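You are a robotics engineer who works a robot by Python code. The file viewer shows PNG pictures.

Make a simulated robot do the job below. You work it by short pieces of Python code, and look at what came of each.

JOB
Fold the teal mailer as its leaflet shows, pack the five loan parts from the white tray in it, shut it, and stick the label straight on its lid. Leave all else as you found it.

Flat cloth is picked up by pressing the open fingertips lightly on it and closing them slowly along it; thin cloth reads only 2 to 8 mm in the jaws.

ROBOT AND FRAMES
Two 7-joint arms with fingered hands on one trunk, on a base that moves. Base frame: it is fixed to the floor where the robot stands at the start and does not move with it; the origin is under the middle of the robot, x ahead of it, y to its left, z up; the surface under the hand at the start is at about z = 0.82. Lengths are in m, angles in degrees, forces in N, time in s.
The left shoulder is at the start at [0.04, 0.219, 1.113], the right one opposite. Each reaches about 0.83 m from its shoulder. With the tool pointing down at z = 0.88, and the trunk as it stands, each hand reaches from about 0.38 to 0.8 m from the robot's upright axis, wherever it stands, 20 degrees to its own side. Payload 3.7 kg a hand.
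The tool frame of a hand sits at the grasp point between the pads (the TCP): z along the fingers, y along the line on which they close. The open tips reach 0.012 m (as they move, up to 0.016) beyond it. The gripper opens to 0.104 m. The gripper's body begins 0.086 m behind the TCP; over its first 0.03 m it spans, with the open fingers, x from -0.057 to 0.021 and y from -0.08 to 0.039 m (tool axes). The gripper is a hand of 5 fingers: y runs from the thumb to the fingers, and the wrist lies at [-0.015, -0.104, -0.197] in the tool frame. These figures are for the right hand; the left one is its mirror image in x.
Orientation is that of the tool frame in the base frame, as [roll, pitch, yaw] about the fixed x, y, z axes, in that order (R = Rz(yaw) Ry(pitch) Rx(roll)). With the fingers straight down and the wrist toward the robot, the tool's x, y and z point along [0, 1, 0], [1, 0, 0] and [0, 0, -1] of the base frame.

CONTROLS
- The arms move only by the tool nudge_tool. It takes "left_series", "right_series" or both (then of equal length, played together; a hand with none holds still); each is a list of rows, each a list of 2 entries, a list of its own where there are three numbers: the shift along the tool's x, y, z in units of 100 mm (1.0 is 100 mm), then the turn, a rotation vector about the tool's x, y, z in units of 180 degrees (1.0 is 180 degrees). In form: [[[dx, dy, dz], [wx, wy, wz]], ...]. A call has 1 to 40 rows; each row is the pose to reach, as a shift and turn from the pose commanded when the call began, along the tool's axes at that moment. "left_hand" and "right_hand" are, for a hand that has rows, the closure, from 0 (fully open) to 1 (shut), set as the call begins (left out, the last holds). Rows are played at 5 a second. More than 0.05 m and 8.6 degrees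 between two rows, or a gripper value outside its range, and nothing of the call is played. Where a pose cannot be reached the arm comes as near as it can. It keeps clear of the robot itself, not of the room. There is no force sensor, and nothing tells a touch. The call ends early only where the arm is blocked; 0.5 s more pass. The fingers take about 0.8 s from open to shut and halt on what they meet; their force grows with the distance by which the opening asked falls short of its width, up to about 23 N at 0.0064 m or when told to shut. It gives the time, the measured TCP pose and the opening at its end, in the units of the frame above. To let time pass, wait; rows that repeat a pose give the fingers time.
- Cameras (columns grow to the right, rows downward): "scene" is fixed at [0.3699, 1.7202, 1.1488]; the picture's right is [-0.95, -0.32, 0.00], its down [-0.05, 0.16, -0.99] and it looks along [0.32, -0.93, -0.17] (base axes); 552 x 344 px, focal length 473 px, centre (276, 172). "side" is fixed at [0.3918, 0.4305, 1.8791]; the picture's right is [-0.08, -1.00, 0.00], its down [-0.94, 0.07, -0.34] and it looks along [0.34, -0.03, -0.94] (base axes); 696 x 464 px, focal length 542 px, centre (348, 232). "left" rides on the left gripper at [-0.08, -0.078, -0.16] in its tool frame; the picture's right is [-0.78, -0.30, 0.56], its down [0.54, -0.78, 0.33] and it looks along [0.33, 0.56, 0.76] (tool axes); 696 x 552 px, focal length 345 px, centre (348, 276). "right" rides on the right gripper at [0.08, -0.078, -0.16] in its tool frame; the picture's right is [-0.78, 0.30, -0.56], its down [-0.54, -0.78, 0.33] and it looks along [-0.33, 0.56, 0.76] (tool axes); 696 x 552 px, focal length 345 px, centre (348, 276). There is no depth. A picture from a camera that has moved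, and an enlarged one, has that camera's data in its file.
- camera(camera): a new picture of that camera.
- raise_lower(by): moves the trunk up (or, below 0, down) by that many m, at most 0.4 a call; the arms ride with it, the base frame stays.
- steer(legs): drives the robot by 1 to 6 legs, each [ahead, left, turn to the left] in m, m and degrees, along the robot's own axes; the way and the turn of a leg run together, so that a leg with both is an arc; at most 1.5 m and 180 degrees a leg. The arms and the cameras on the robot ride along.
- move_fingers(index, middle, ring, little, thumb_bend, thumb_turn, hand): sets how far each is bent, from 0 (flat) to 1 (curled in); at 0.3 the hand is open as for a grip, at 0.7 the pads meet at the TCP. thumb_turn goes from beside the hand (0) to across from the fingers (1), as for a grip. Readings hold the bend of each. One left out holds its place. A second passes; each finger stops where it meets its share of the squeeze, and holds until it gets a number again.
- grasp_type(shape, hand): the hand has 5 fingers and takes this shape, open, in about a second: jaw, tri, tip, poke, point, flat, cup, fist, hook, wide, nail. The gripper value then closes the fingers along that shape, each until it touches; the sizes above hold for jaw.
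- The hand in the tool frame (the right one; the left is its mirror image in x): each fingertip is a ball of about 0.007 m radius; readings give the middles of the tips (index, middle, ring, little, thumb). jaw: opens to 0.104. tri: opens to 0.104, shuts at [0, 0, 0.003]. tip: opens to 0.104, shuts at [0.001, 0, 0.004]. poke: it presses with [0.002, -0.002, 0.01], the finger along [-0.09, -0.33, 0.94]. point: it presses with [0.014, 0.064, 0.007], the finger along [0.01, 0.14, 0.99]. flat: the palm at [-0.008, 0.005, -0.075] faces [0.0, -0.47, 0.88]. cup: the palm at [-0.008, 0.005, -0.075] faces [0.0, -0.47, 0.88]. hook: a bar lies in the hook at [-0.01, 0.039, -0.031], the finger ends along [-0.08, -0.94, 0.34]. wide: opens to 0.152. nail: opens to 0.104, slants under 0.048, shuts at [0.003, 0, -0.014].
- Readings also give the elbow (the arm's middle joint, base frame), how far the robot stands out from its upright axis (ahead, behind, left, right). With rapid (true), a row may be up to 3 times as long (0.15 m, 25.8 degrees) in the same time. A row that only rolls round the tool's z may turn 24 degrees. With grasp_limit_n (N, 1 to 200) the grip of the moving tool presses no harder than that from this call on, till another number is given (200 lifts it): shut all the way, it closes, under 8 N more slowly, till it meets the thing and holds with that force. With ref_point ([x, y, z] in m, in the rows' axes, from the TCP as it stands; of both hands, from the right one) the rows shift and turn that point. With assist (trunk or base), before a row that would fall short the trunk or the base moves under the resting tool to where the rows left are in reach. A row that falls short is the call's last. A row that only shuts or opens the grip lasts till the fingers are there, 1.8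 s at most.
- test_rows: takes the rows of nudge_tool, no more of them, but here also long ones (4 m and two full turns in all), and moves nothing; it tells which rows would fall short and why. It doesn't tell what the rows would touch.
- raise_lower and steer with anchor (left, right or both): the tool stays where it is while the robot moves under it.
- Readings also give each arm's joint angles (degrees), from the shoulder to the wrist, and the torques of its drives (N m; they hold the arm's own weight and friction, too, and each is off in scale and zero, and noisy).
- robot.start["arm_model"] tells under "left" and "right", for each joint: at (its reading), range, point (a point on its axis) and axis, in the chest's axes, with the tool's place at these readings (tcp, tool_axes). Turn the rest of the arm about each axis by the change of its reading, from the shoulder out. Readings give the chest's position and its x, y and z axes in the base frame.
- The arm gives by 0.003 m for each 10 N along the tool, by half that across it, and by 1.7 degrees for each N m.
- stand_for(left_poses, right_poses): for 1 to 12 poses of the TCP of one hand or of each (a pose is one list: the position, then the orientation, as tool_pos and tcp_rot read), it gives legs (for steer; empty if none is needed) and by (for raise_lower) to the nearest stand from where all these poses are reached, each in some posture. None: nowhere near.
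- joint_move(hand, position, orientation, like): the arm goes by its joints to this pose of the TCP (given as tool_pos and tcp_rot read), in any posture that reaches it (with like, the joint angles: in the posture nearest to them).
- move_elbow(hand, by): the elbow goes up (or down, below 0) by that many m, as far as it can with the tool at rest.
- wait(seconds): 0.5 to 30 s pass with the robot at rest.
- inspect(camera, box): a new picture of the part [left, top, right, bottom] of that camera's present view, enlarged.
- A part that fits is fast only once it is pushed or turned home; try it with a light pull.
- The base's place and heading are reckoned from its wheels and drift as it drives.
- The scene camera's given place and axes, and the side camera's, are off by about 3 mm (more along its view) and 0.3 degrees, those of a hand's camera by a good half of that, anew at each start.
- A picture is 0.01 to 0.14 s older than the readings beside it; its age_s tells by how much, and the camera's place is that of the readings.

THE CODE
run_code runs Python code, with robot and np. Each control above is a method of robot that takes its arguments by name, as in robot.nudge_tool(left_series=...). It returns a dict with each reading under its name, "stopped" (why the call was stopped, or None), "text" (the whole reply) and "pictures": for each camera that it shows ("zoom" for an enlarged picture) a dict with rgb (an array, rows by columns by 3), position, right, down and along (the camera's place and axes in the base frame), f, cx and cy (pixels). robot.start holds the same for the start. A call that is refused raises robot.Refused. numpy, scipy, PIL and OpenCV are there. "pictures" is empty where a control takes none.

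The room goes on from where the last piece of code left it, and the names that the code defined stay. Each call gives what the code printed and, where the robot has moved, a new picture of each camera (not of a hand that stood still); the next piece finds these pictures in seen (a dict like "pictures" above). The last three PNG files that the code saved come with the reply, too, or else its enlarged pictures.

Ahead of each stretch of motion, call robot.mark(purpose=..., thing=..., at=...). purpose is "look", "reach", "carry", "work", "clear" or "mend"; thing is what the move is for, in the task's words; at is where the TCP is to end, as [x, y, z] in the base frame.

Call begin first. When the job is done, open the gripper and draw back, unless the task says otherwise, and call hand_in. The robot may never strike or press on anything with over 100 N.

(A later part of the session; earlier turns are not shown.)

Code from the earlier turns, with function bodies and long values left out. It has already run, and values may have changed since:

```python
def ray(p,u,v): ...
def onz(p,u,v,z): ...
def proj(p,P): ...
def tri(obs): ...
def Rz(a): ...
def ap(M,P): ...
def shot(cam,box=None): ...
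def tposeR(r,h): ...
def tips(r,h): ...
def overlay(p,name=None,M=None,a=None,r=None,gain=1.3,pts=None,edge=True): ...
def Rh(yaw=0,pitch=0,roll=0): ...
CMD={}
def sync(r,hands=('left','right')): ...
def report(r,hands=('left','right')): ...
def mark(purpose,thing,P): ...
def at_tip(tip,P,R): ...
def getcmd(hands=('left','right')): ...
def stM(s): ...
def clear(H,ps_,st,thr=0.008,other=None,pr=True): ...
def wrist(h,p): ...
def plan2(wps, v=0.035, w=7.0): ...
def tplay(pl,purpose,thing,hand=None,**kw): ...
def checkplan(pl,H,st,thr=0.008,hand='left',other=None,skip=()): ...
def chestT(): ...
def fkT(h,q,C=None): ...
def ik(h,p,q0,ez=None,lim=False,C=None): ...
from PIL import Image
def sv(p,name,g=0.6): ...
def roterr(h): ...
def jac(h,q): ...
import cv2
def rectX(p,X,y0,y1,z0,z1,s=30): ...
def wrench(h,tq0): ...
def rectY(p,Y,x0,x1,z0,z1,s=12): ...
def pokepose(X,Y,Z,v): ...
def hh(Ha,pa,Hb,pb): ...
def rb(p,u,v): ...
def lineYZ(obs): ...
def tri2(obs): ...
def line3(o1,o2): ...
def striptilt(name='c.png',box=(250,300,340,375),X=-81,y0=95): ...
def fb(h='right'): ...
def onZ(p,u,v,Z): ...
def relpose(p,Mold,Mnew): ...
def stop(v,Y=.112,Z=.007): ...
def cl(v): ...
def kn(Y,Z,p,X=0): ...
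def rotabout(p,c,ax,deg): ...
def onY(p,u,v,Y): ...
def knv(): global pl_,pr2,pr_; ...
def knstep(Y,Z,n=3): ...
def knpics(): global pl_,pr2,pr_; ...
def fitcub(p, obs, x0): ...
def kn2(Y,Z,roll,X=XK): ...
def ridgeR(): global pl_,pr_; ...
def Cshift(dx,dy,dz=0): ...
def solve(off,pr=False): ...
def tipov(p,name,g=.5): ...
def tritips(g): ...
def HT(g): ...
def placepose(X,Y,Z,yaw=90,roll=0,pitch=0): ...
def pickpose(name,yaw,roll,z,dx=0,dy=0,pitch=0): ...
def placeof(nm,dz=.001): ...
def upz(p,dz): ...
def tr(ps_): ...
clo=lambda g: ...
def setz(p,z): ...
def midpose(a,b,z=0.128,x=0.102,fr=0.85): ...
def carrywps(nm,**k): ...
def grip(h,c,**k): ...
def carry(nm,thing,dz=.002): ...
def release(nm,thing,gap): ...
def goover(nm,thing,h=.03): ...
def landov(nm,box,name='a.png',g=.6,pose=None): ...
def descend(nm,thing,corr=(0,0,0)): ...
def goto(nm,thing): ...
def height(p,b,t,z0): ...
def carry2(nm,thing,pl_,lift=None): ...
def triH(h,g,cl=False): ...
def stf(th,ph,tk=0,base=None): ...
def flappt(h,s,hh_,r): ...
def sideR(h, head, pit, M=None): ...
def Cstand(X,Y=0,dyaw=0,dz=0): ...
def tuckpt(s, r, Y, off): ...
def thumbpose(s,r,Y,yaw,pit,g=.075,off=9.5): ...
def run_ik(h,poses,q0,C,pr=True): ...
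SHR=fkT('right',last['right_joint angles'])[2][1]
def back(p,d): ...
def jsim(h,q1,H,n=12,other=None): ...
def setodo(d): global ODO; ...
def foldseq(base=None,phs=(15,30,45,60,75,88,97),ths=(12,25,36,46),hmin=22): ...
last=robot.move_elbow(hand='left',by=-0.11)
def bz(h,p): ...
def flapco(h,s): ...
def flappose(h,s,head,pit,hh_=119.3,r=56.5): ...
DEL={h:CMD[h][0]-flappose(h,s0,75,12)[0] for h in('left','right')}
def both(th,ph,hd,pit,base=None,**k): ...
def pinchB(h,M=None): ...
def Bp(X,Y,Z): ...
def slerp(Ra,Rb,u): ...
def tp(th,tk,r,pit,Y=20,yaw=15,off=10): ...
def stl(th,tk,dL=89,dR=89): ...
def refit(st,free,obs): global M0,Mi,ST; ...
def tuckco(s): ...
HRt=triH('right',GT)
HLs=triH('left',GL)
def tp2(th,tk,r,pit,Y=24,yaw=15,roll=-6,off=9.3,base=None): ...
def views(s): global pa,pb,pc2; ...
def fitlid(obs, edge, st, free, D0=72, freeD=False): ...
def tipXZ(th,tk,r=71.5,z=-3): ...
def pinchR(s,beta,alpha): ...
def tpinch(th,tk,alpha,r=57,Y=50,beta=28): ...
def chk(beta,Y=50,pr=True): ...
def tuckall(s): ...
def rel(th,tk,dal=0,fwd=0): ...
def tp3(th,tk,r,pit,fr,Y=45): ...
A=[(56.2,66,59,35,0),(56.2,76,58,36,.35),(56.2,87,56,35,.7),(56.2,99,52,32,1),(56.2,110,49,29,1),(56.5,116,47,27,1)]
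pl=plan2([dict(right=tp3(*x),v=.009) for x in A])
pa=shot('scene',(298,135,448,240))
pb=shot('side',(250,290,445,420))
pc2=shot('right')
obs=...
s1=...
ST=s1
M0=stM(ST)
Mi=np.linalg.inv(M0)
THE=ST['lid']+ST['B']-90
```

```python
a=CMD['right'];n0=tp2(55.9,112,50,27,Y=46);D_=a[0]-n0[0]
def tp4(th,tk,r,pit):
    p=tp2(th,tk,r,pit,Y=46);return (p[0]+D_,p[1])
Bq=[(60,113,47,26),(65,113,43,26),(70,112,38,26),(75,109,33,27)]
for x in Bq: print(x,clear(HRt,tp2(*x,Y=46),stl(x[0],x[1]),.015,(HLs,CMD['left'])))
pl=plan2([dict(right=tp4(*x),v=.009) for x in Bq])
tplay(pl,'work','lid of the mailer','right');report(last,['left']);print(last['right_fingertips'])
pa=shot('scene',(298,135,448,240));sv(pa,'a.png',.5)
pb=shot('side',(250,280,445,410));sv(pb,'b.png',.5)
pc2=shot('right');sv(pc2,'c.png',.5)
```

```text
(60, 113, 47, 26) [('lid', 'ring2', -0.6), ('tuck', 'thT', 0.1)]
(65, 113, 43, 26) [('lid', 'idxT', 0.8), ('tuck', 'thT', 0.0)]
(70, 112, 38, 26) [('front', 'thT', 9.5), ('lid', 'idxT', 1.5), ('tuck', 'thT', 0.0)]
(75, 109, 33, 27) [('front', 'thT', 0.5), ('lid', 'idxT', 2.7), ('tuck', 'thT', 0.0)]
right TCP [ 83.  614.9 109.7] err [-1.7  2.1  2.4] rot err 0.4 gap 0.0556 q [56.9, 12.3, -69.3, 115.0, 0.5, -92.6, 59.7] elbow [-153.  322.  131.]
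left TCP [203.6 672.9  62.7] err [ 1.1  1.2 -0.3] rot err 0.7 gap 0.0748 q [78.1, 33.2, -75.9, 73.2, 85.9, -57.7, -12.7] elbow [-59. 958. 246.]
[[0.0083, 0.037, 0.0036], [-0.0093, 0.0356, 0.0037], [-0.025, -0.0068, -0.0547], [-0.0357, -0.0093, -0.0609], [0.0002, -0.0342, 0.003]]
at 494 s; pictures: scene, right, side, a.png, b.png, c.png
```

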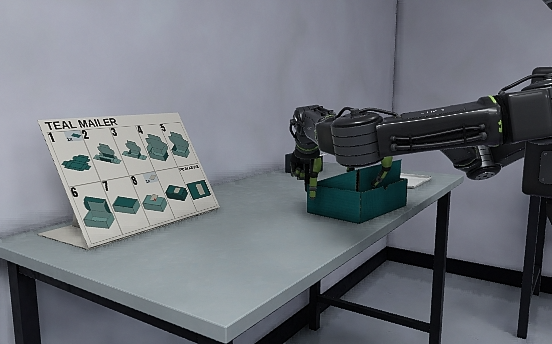

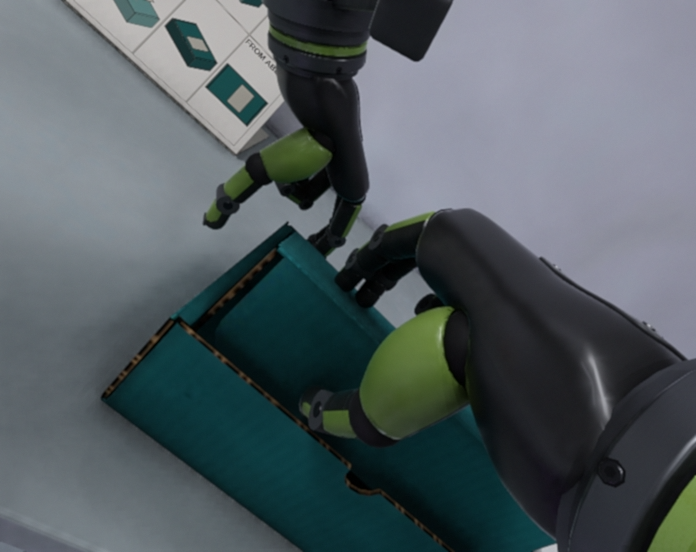

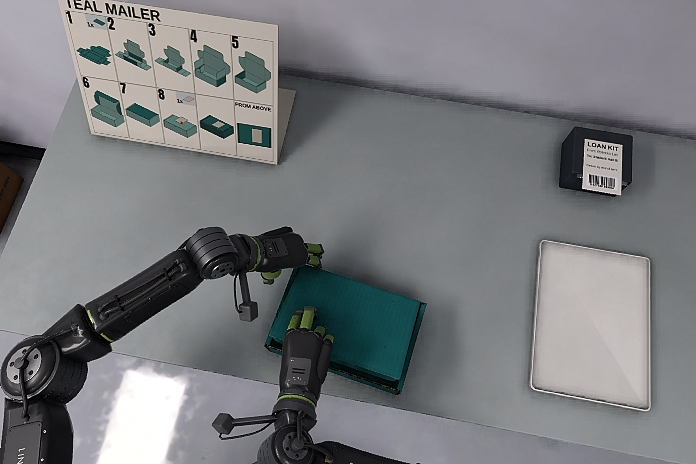

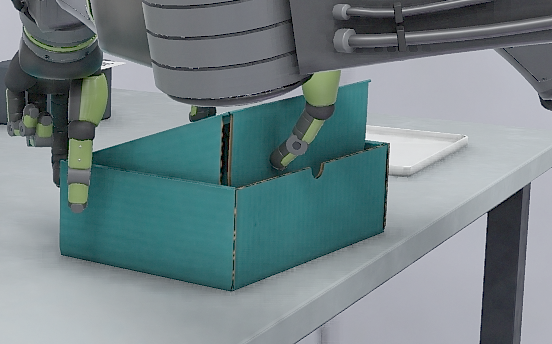

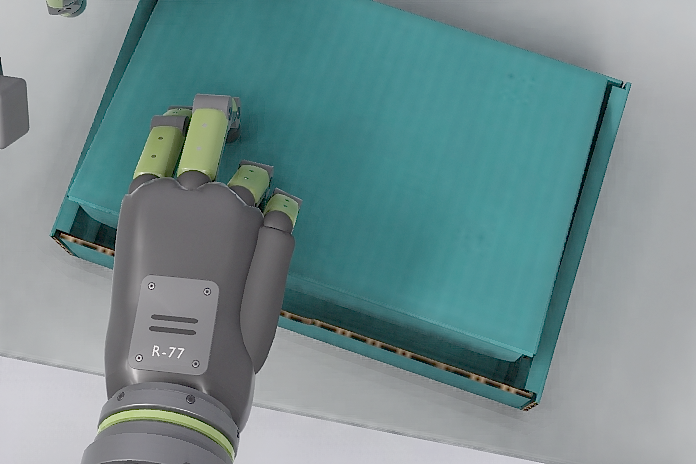

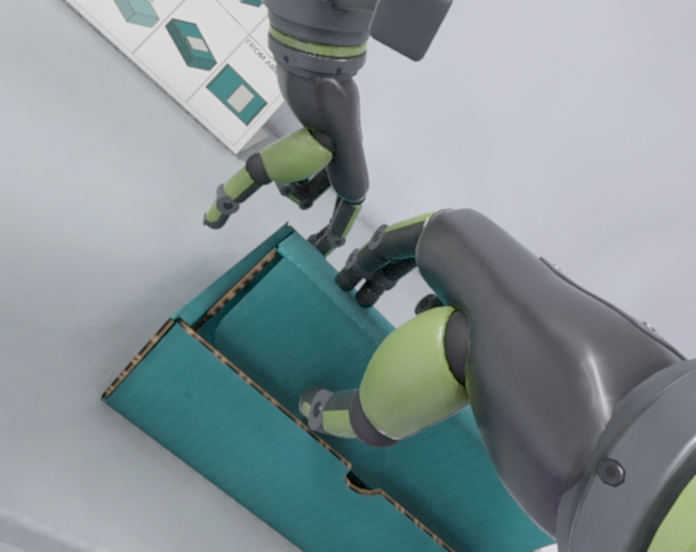

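```python
print((ap(Mi,tips(last,'right'))*1e3).round(1)[[0,1,4]])
FT=np.array([0,.036,.004])
def lidpress(X,Z,pit,Y=60,roll=-2,yaw=12): return at_tip(FT,Bp(X,Y,Z),M0[:3,:3]@Rh(yaw,pit,roll))
print((ap(Mi,CMD['right'][0]+CMD['right'][1]@FT)*1e3).round(1))
W=[lidpress(-20,115,17,roll=-5,yaw=14),lidpress(-33,112,11,roll=-3),lidpress(-37,98,10),lidpress(-38,86,10),lidpress(-38,79,10)]
for p,th in zip(W,(73,76,83,90,92)): print(clear(HRt,p,stl(th,100 if th<85 else 90),.012,(HLs,CMD['left'])))
pl=plan2([dict(right=p,v=v) for p,v in zip(W,(.008,.010,.009,.007,.004))]);print(len(pl['right']))
tq={h:np.array(last[h+'_joint torques']) for h in DEL}
tplay(pl,'work','lid of the mailer','right');report(last,['left']);print(last['right_fingertips'],(ap(Mi,tips(last,'right'))*1e3).round(1)[[0,1,4]])
pa=shot('scene',(298,135,448,240));sv(pa,'a.png',.5)
pb=shot('side',(250,280,445,410));sv(pb,'b.png',.5)
pc2=shot('right');sv(pc2,'c.png',.5)
```

```text
[[-14.8  73.3 119.7]
 [-12.2  55.8 120.6]
 [-74.5  49.2  88.4]]
[-11.7  63.2 117.1]
[('front', 'thT', 10.4), ('lid', 'idxT', -3.9), ('tuck', 'thT', 2.7)]
[('lid', 'idxT', -3.7)]
[('lid', 'idxT', -3.0)]
[('lid', 'idxT', 0.1)]
[('lid', 'idxT', -2.6)]
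9
right TCP [ 53.4 614.7  83.2] err [-2.3  0.2  3.5] rot err 0.7 gap 0.0552 q [61.4, 11.7, -68.6, 112.2, 20.3, -98.7, 64.3] elbow [-140.  325.  153.]
left TCP [202.1 669.9  63. ] err [-0.4 -1.8  0. ] rot err 0.2 gap 0.0748 q [78.0, 33.2, -75.9, 73.3, 86.2, -57.9, -13.2] elbow [-59. 958. 246.]
[[0.0098, 0.0327, 0.004], [-0.0085, 0.0341, 0.0041], [-0.025, -0.0068, -0.0547], [-0.0357, -0.0093, -0.0609], [0.0002, -0.0364, 0.0039]] [[ -45.5   68.7   82. ]
 [ -40.5   51.1   82.8]
 [-110.    45.3   69.6]]
at 497 s; pictures: scene, right, side, a.png, b.png, c.png
```

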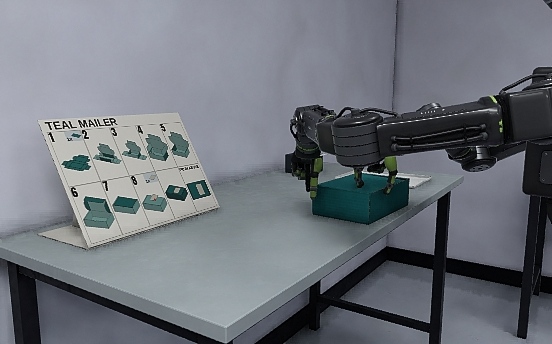

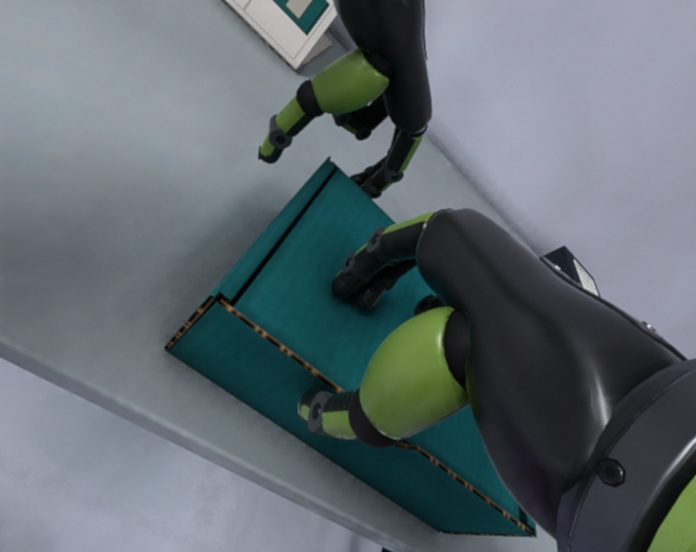

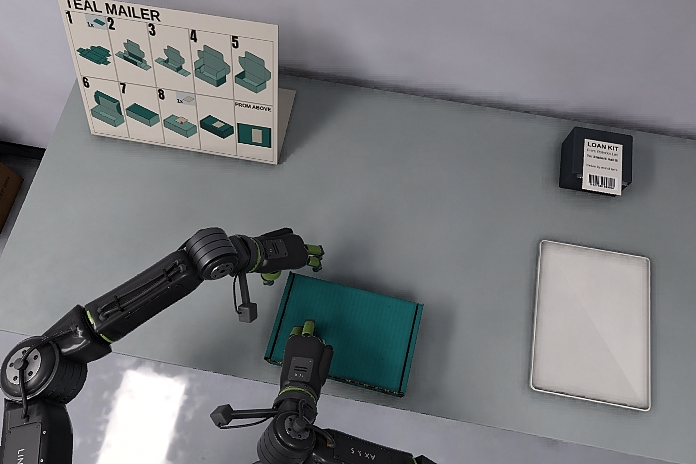

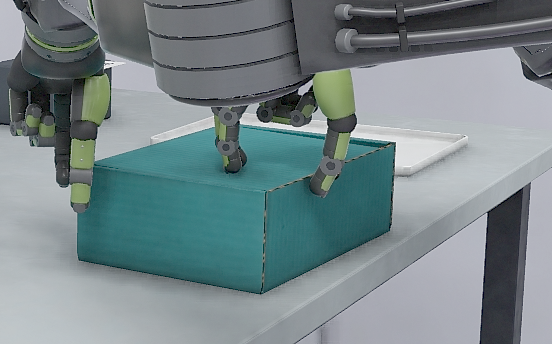

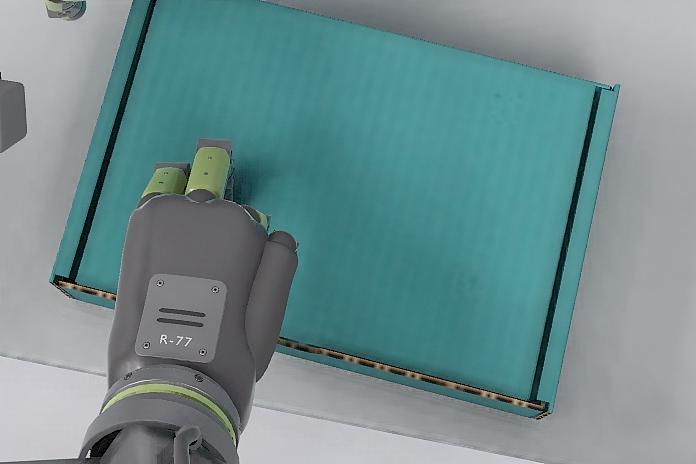

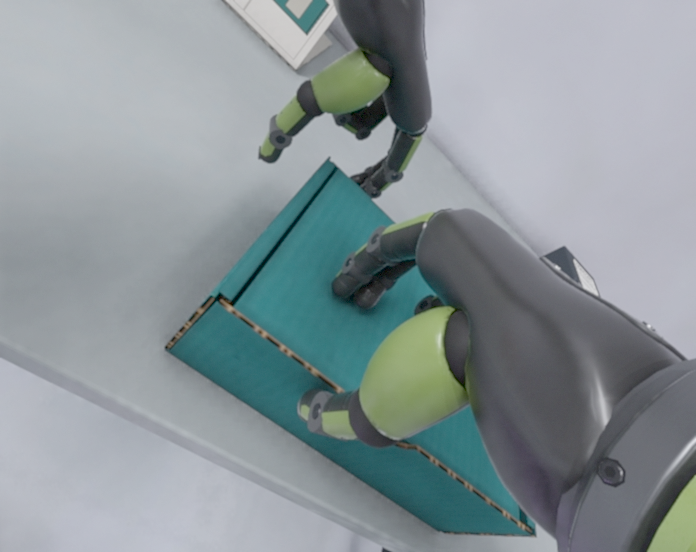

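```python
a=CMD['right']
pl=plan2([dict(right=upz(a,.012),v=.006),dict(right=upz(a,.04),v=.018)])
tplay(pl,'clear','lid of the mailer','right')
pa=shot('scene',(305,160,420,232));sv(pa,'a.png',.5)
pb=shot('side',(250,265,445,405));sv(pb,'b.png',.5)
pc2=shot('right');sv(pc2,'c.png',.5)
```

```text
right TCP [ 54.6 615.1 118.8] err [-1.1  0.6 -0.9] rot err 0.3 gap 0.0566 q [68.1, 11.4, -68.1, 112.4, 27.2, -101.6, 65.9] elbow [-123.  323.  187.]
at 498 s; pictures: scene, right, side, a.png, b.png, c.png
```

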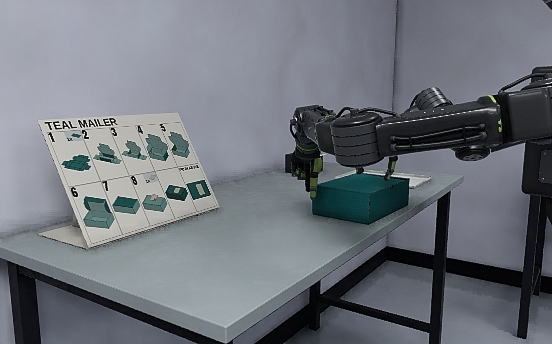

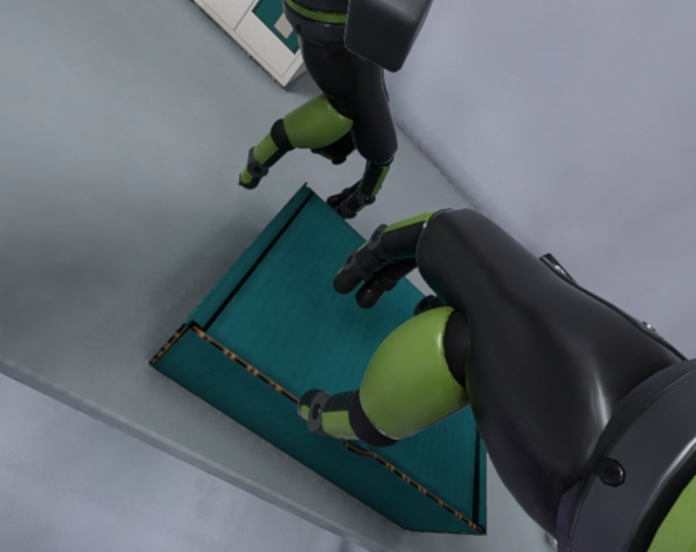

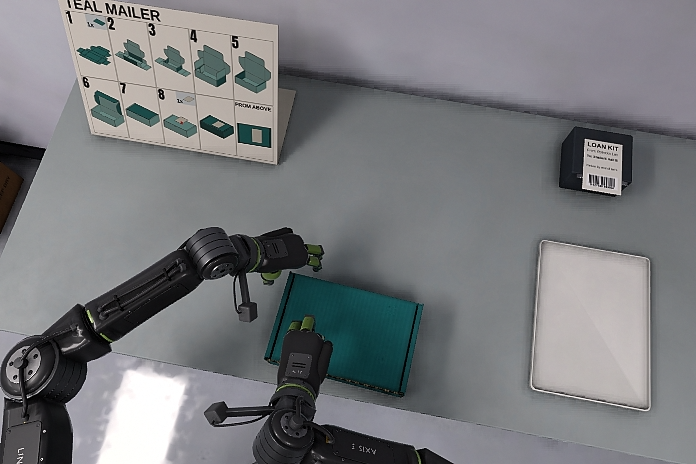

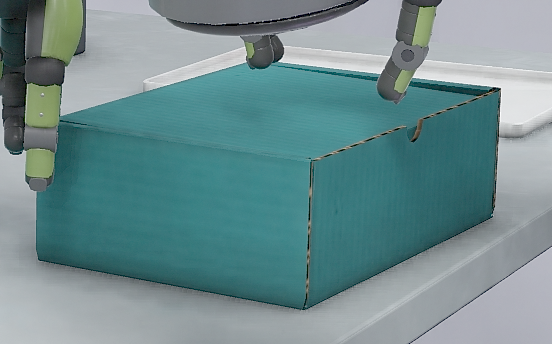

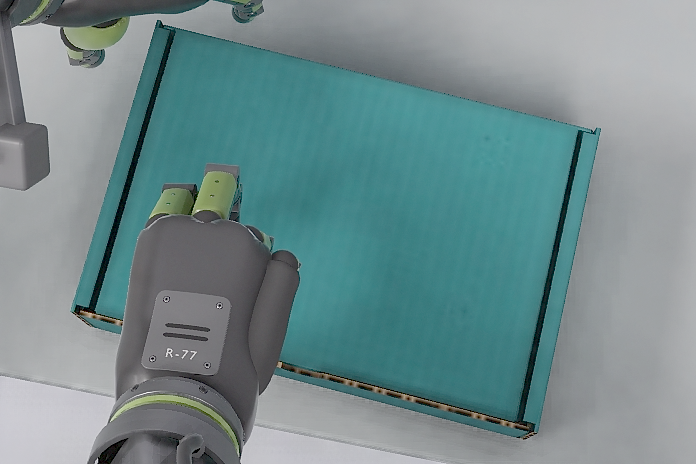

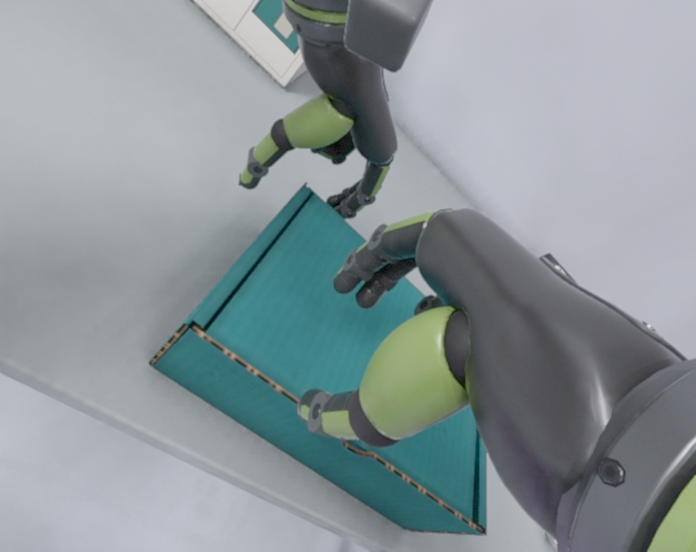

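```python
obs=[('SR',(-83,-205,-3),pb,539,433),('SL',(-83,205,-3),pb,71,310),('SR',(83,-205,-3),pb,601,129),('SL',(83,205,-3),pb,157,21),
 ('SL',(-83,126,-3),pa,305,309),('SL',(83,126,-3),pa,37,260),('SR',(-83,-126,-3),pa,494,216)]
s=stl(91.5,90);s['yaw']=-3
refit(s,['x','y','yaw'],obs)
p1=shot('side',(550,115,645,205));sv(p1,'a.png',.8)
overlay(pb,'b.png',M0,ST,last)
p2=shot('side',(195,110,280,160));sv(p2,'c.png',.8)
```

```text
{'x': 0.1096, 'y': 0.553, 'yaw': -3.4} res mm [-0.4, -0.0, 0.0, 0.9, -0.1, 0.1, 0.4, -0.1, -0.0, -0.3, -0.4, -0.6, -0.3, -0.2]
at 498 s; pictures: a.png, b.png, c.png
```

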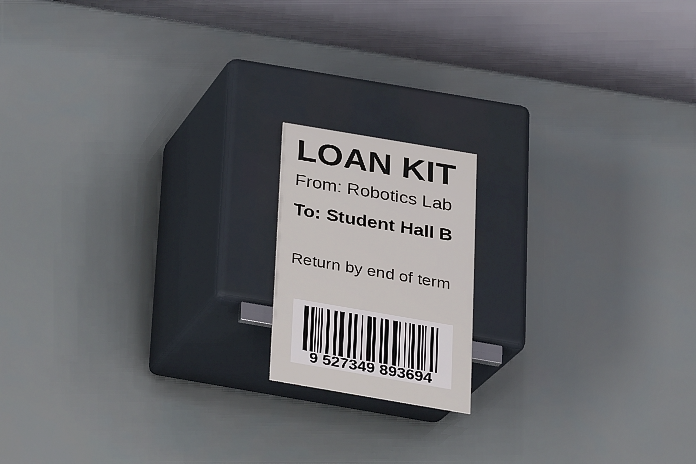

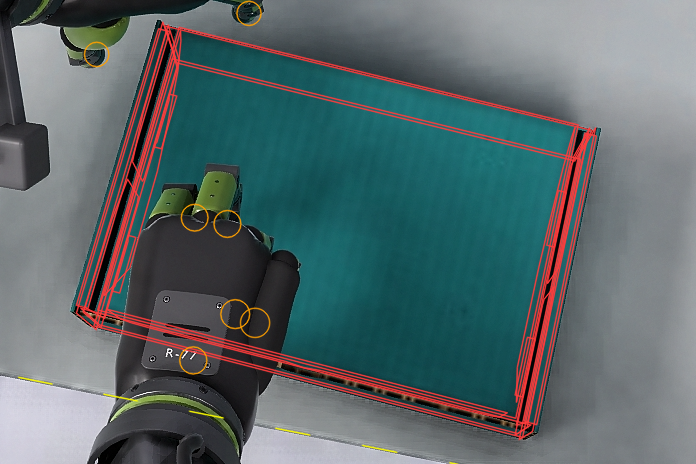

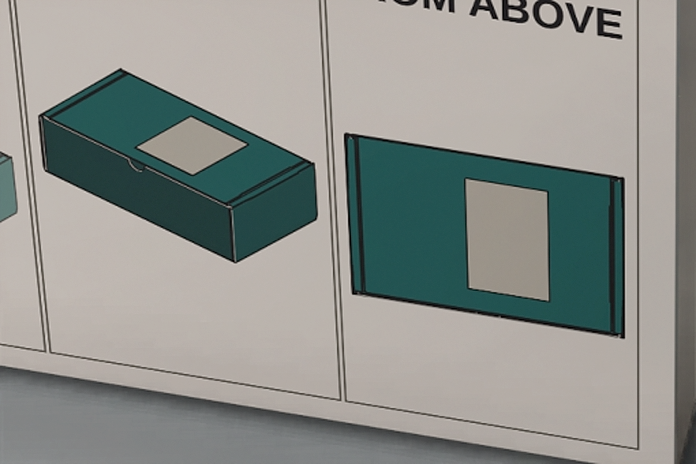

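```python
Hh=cv2.getPerspectiveTransform(np.float32([(345,133),(624,178),(624,338),(353,293)]),np.float32([(83,127.5),(83,-127.5),(-83,-127.5),(-83,127.5)]))
Lt=cv2.perspectiveTransform(np.float32([[(465,178),(548,191),(550,302),(469,288)]]),Hh)[0];print(Lt.round(1),Lt.mean(0))
for u in[(283,122),(477,154),(471,414),(270,379)]: print((onz(p1,*u,.0753)*1e3).round(1))
for u in[(241,322),(502,365)]: print('bar',(onz(p1,*u,.074)*1e3).round(1))
PPT=np.array([0,-.002,.003])
LG=at_tip(PPT,np.array([.4865,.1044,.0753]),Rh(0,61,0))
print(LG[0],wrist('right',LG))
Cp=chestT().copy();Cp[:3,:3]=Rz(-1);Cp[:2,3]=[-.262,.415]
for ez in(None,.14,.2):
    q,e,el=ik('right',LG,[60,20,-70,60,-20,-40,60],ez=ez,lim=True,C=Cp);print(q.round(),round(e,1),el.round(3))
def dispclear(p,H):
    W=H[1]@p[1].T+p[0];out={}
    for n,lo,hi in(('body',(.509,.032,0),(.617,.163,.074)),('bar',(.500,.054,.068),(.510,.155,.0745)),('tray',(.077,-.021,0),(.377,.198,.015)),('table',(0,-1,-.03),(.7,1.3,0))):
        d=np.linalg.norm(np.maximum(np.maximum(np.array(lo)-W,W-np.array(hi)),0),axis=1)-H[2];i=d.argmin();out[n]=(H[0][i],float(round(d[i]*1e3,1)))
    return out
print(dispclear(LG,triH('right',.022)),dispclear(LG,triH('right',.001,True)))
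```

```text
[[ 56.9  18. ]
 [ 57.4 -58.1]
 [-57.7 -58.6]
 [-57.1  17.2]] [ -0.1258 -20.3896]
[590.7 142.4  75.3]
[590.4  66.   75.3]
[475.6  66.4  75.3]
[476.1 142.8  75.3]
bar [499.2 154.4  74. ]
bar [499.5  54.4  74. ]
[0.4848 0.1044 0.0785] [0.2617 0.0894 0.0827]
[ 55.  38. -67.  62. -68. -29. 135.] 0.0 [-0.011  0.008  0.153]
[ 52.  37. -60.  62. -71. -26. 133.] 0.0 [-0.016  0.014  0.14 ]
[ 68.  40. -94.  62. -58. -39. 144.] 0.0 [0.007 0.001 0.2  ]
{'body': ('idxT', 14.9), 'bar': ('idxT', 11.0), 'tray': ('wrist', 14.1), 'table': ('wrist', 29.1)} {'body': ('idxT', 12.3), 'bar': ('idxT', 4.8), 'tray': ('wrist', 14.1), 'table': ('wrist', 29.1)}
at 498 s; pictures: none, as the robot has not moved
```

```python
DB=np.array([.167,-.204,0])
PREL=(LG[0]+[-.055,0,.028],LG[1]);W0=(PREL[0]-DB,PREL[1]);a=CMD['right'];b=CMD['left']
LW=(Bp(55,110,175),M0[:3,:3]@Rh(-62,0,0))
pl=plan2([dict(right=(np.array([.10,.50,.16]),slerp(a[1],W0[1],.35)),left=upz(b,.05),v=.04,w=8),dict(right=(np.array([.19,.37,.145]),slerp(a[1],W0[1],.8)),left=(b[0]+[-.01,0,.095],slerp(b[1],LW[1],.5)),v=.04,w=8),dict(right=W0,left=LW,v=.035,w=8)])
checkplan(pl,HRt,ST,.015,'right',other=HLs);checkplan(pl,HLs,ST,.008,'left')
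print([float(round(np.linalg.norm(wrist('right',p)-SHR),3)) for p in pl['right']],dispclear(W0,HRt))
tplay(pl,'reach','label','right',rh=clo(.022))
```

```text
right rows 12
left rows 12
[0.367, 0.35, 0.339, 0.333, 0.336, 0.347, 0.366, 0.391, 0.418, 0.448, 0.481, 0.5] {'body': ('midT', 263.7), 'bar': ('midT', 260.4), 'tray': ('wrist', 86.3), 'table': ('wrist', 57.1)}
left TCP [170.  659.9 178.4] err [-1.   0.3  0.4] rot err 0.1 gap 0.0748 q [87.5, 33.5, -70.1, 77.8, 92.8, -71.5, -14.4] elbow [-53. 961. 291.]
right TCP [261.8 310.1 108.3] err [-1.1  1.7  1.8] rot err 0.3 gap 0.0205 q [39.2, 32.7, -37.9, 79.3, -49.5, -16.4, 93.8] elbow [-248.  224.   96.]
at 502 s; pictures: scene, right, left, side
```

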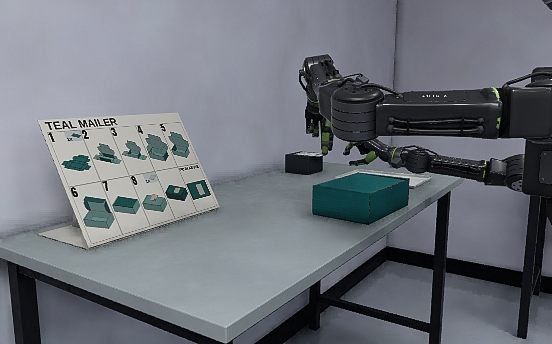

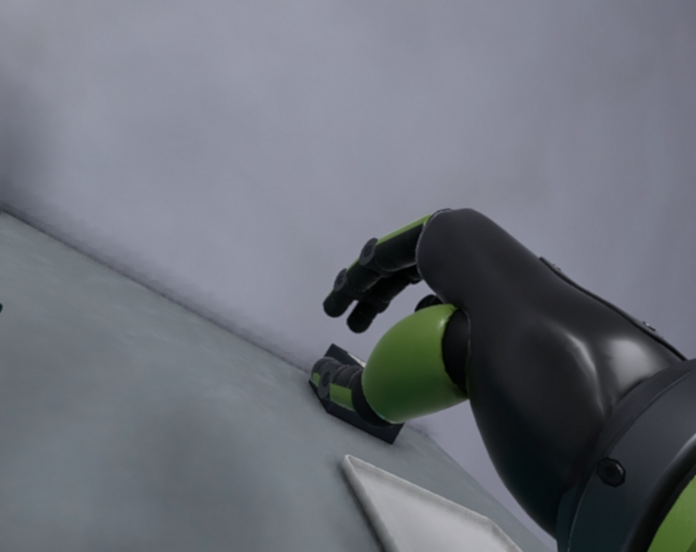

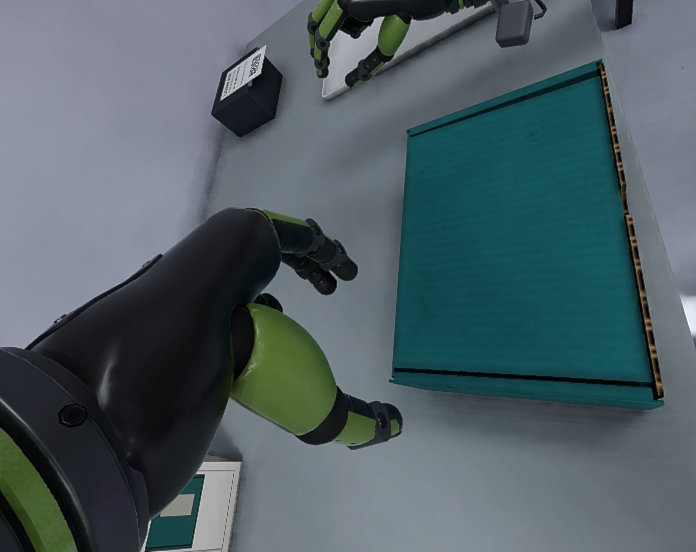

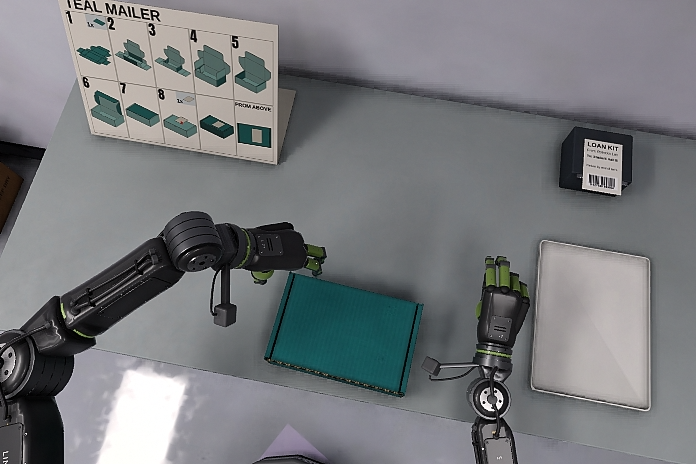

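```python
mark('reach','label',PREL[0])
last=robot.steer(legs=[[0.194,-0.179,0]]);print(last['stopped'],last['clock'],last['robot x, y, heading'])
sync(last);getcmd();report(last);print(chestT().round(3))
SHL=fkT('left',last['left_joint angles'])[2][1];SHR=fkT('right',last['right_joint angles'])[2][1]
pa=shot('side',(570,170,660,260));tipov(pa,'a.png',.7)
pb=shot('scene',(275,125,365,185));tipov(pb,'b.png',.6)
pc2=shot('right',(230,230,430,430));tipov(pc2,'c.png',.6)
print(proj(pa,tips(last,'right')).round(),proj(pb,tips(last,'right')).round())
```

```text
None 504.3 [0.1784, 0.3963, -23.2]
left aim-record [-0.6 -0.2  0.7] 0.10 deg res 0.0010
right aim-record [ 1.5 -1.  -0.2] 0.03 deg res 0.0012
left TCP [342.1 458.2 178.2] err [ 0.6  0.2 -0.7] rot err 0.1 gap 0.0748 q [87.5, 33.5, -70.1, 77.8, 92.8, -71.5, -14.3] elbow [118. 760. 293.]
right TCP [431.4 108.7 107.5] err [-1.5  1.   0.2] rot err 0.0 gap 0.0205 q [39.2, 32.7, -37.9, 79.4, -49.5, -16.4, 93.8] elbow [-78.  25.  94.]
[[ 0.99   0.14   0.003 -0.244]
 [-0.14   0.99  -0.001  0.434]
 [-0.003  0.     1.     0.296]
 [ 0.     0.     0.     1.   ]]
Traceback (most recent call last):
  File "code343", line 7, in <module>
    pc2=shot('right',(230,230,430,430));tipov(pc2,'c.png',.6)
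                                        ~~~~~^^^^^^^^^^^^^^^^
  File "code247", line 5, in tipov
    u=proj(p,q);d=(q-p['position'])@p['along'];cv2.circle(im,(int(round(u[0])),int(round(u[1]))),int(round(p['f']*rad/d)),(255,120,0),1)
                                               ~~~~~~~~~~^^^^^^^^^^^^^^^^^^^^^^^^^^^^^^^^^^^^^^^^^^^^^^^^^^^^^^^^^^^^^^^^^^^^^^^^^^^^^^^
cv2.error: OpenCV(4.12.0) /io/opencv/modules/imgproc/src/drawing.cpp:1912: error: (-215:Assertion failed) radius >= 0 && thickness <= MAX_THICKNESS && 0 <= shift && shift <= XY_SHIFT in function 'circle'
at 504 s; pictures: scene, right, left, side, a.png, b.png
```

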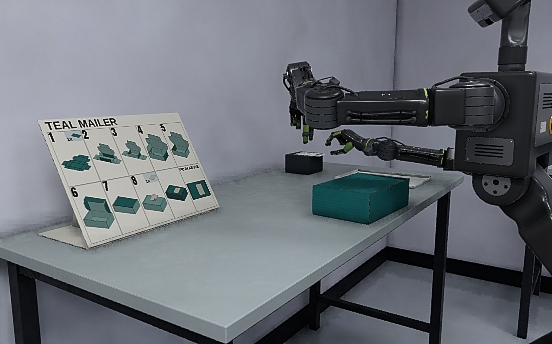

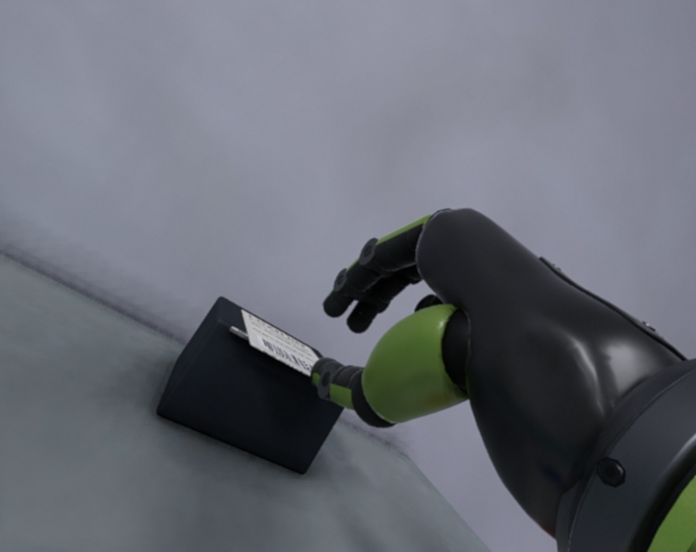

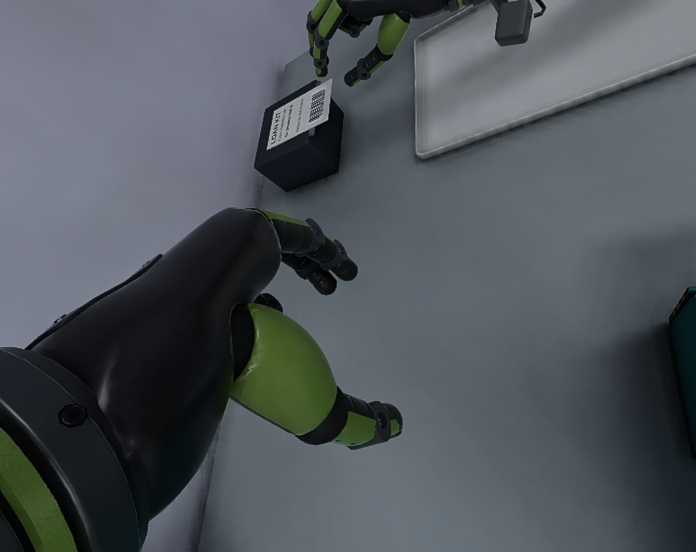

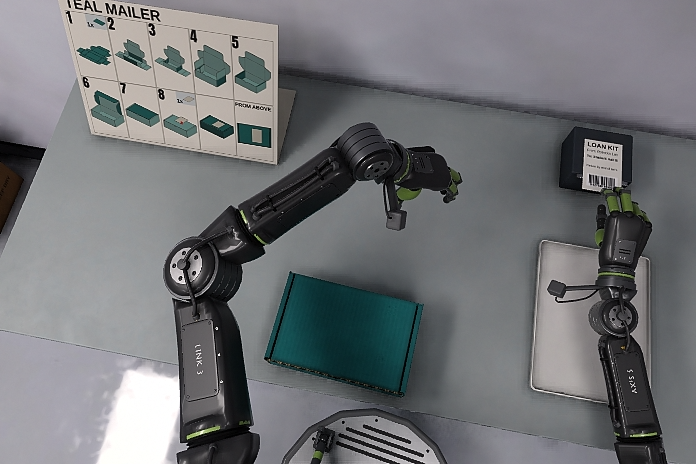

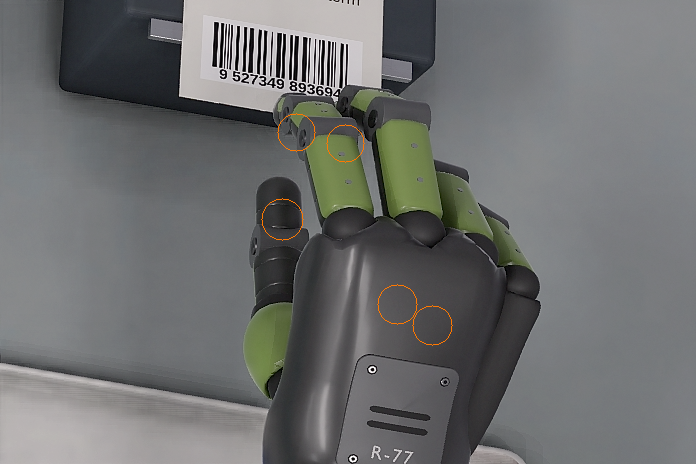

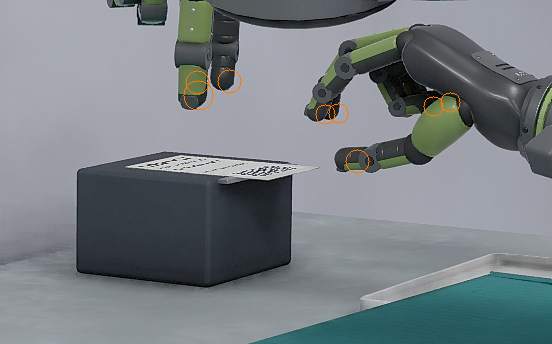

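```python
def tipov(p,name,g=.5):
    im=((p['rgb']/255.)**g*255).astype(np.uint8).copy()
    for h in('left','right'):
        for q,rad in zip(tips(last,h),[.007]*4+[.008]):
            u=proj(p,q);d=(q-p['position'])@p['along']
            if d>0.02 and np.abs(u).max()<3000: cv2.circle(im,(int(round(u[0])),int(round(u[1]))),int(round(p['f']*rad/d)),(255,120,0),1)
    Image.fromarray(im).save(name)
def tri2(L):
    A=np.zeros((3,3));b=np.zeros(3)
    for p,u,v in L:
        o,d=ray(p,u,v);d=d/np.linalg.norm(d);Q=np.eye(3)-np.outer(d,d);A+=Q;b+=Q@o
    return np.linalg.solve(A,b)
tR=tips(last,'right')
print('thumb',((tri2([(pa,278,199),(pb,346,161)])-tR[4])*1e3).round(1),((onz(pa,278,199,tR[4][2])-tR[4])*1e3).round(1))
print('FL',(tri2([(pa,179,97),(pb,270,180)])*1e3).round(1),(onz(pa,179,97,.0753)*1e3).round(1))
pb2=shot('scene',(300,135,360,172));tipov(pb2,'b.png',.6)
tipov(pc2,'c.png',.6)
```

```text
thumb [7.8 1.7 0. ] [8.1 1.8 0. ]
FL [473.1 143.7  77.5] [475.3 143.1  75.3]
at 504 s; pictures: b.png, c.png
```

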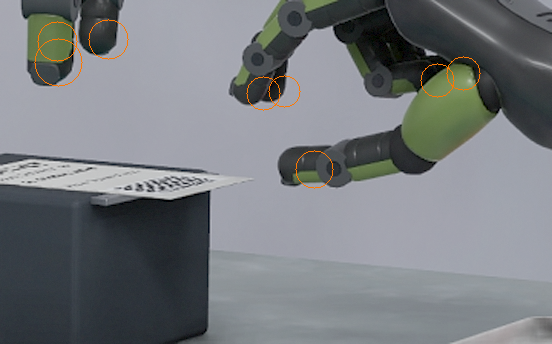

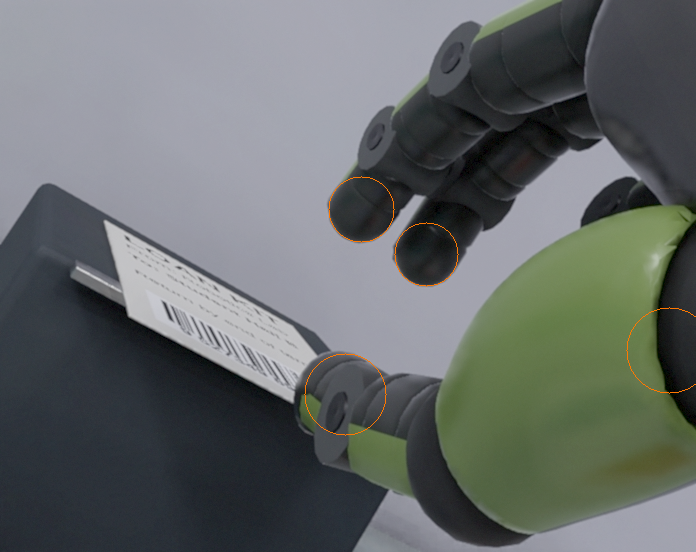

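```python
setodo([.0078,.0017,0]);report(last,['right'])
pc2=shot('right',(230,230,430,430))
print('FL',tri([(pa,179,97),(pc2,128,318)]),'BL',tri([(p1,283,122),(pc2,105,220)]))
LG=at_tip(PPT,np.array([.489,.1044,.0757]),Rh(0,61,0))
w1=(LG[0]+[-.028,0,.002],LG[1])
pl=plan2([dict(right=w1,v=.014),dict(right=(LG[0]+[.0008,-.0006,0],LG[1]),v=.009)])
print([dispclear(p,triH('right',.022)) for p in pl['right'][-2:]])
tplay(pl,'reach','label','right');print((tips(last,'right')*1e3).round(1)[[0,1,4]])
pa=shot('side',(560,140,650,230));tipov(pa,'a.png',.7)
pb=shot('scene',(280,130,350,176));tipov(pb,'b.png',.6)
pc2=shot('right',(230,230,430,430));tipov(pc2,'c.png',.6)
```

```text
right TCP [439.2 110.4 107.5] err [-1.5  1.   0.2] rot err 0.0 gap 0.0205 q [39.2, 32.7, -37.9, 79.4, -49.5, -16.4, 93.8] elbow [-78.  25.  94.]
FL (array([0.4758, 0.1436, 0.0744]), [0.0008, 0.0008]) BL (array([0.5901, 0.1433, 0.0761]), [0.0005, 0.0005])
[{'body': ('idxT', 16.0), 'bar': ('idxT', 11.8), 'tray': ('wrist', 14.5), 'table': ('wrist', 29.5)}, {'body': ('idxT', 13.6), 'bar': ('idxT', 11.2), 'tray': ('wrist', 14.5), 'table': ('wrist', 29.5)}]
right TCP [488.7 104.9  78.9] err [ 0.6  1.1 -0. ] rot err 0.2 gap 0.0205 q [39.0, 9.3, -5.3, 59.0, -74.4, 8.3, 86.0] elbow [-35. 126.  63.]
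[[501.6 114.7  93.1]
 [500.8  96.6  92.5]
 [481.5 104.7  61.1]]
at 507 s; pictures: scene, right, side, a.png, b.png, c.png
```

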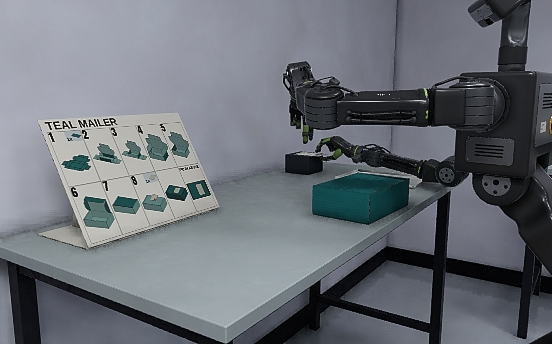

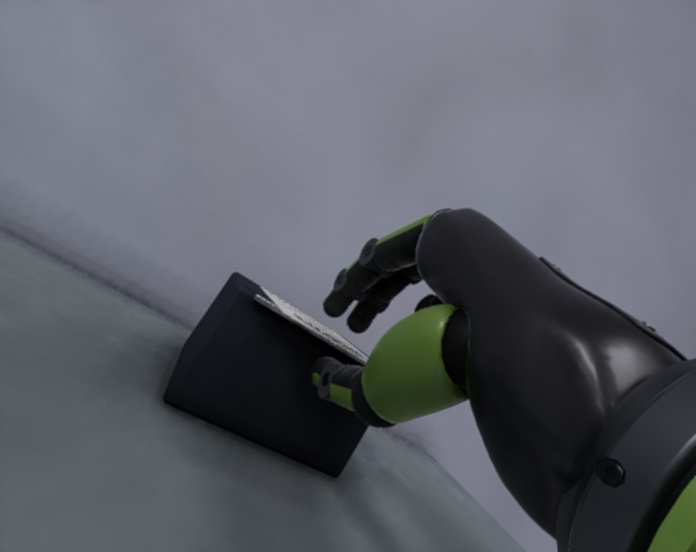

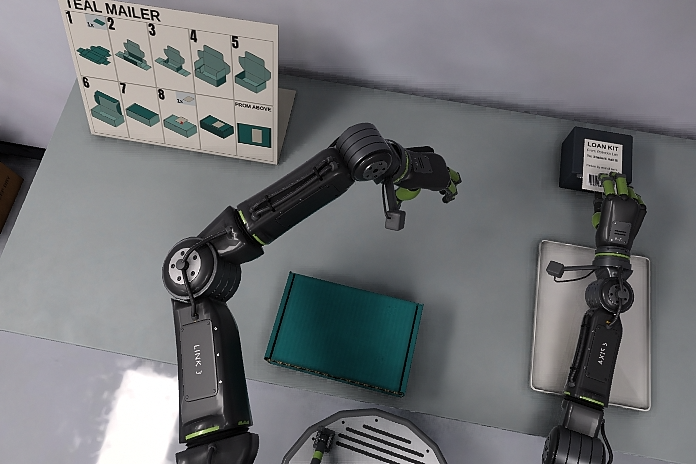

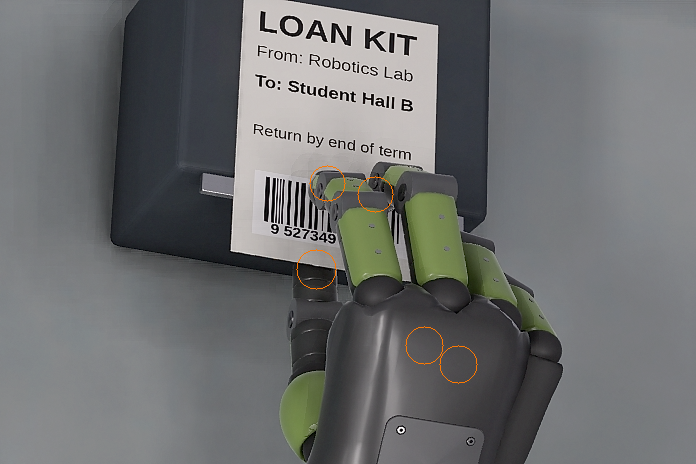

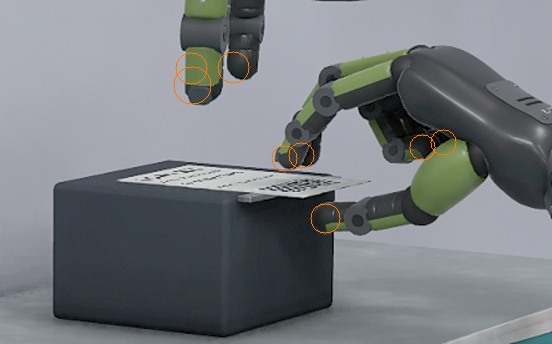

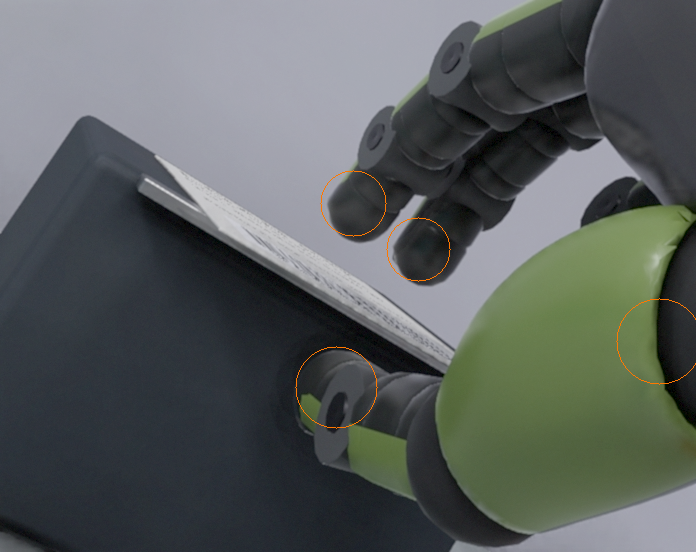

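```python
last=robot.move_elbow(hand='right',by=0.085);getcmd(['right']);report(last,['right'])
grip('right',1.0,grasp_limit_n=10);print(last['right_fingertips'],(tips(last,'right')*1e3).round(1)[[0,1,4]])
pa=shot('side',(550,120,650,220));sv(pa,'a.png',.7)
pb=shot('scene',(280,130,350,176));sv(pb,'b.png',.6)
pc2=shot('right',(230,230,430,430));sv(pc2,'c.png',.6)
```

```text
right aim-record [-0.   0.1  0.2] 0.02 deg res 0.0012
right TCP [487.3 105.1  78.3] err [-0.8  1.2 -0.8] rot err 0.2 gap 0.0205 q [51.9, -18.3, 56.2, 59.2, -122.8, 40.9, 74.5] elbow [ 16. 255. 115.]
right TCP [488.1 103.8  80. ] err [-0.  -0.1  0.9] rot err 0.5 gap 0.0 q [51.8, -18.2, 56.1, 59.3, -122.5, 41.0, 74.4] elbow [ 16. 255. 115.]
[[0.0077, 0.0073, 0.0041], [-0.0086, 0.0073, 0.0038], [-0.0252, -0.007, -0.0572], [-0.0358, -0.0083, -0.0631], [0.0004, -0.006, 0.0031]] [[495.2 111.6  84.4]
 [494.9  95.3  84.6]
 [487.9 104.2  73.2]]
at 510 s; pictures: scene, right, side, a.png, b.png, c.png
```

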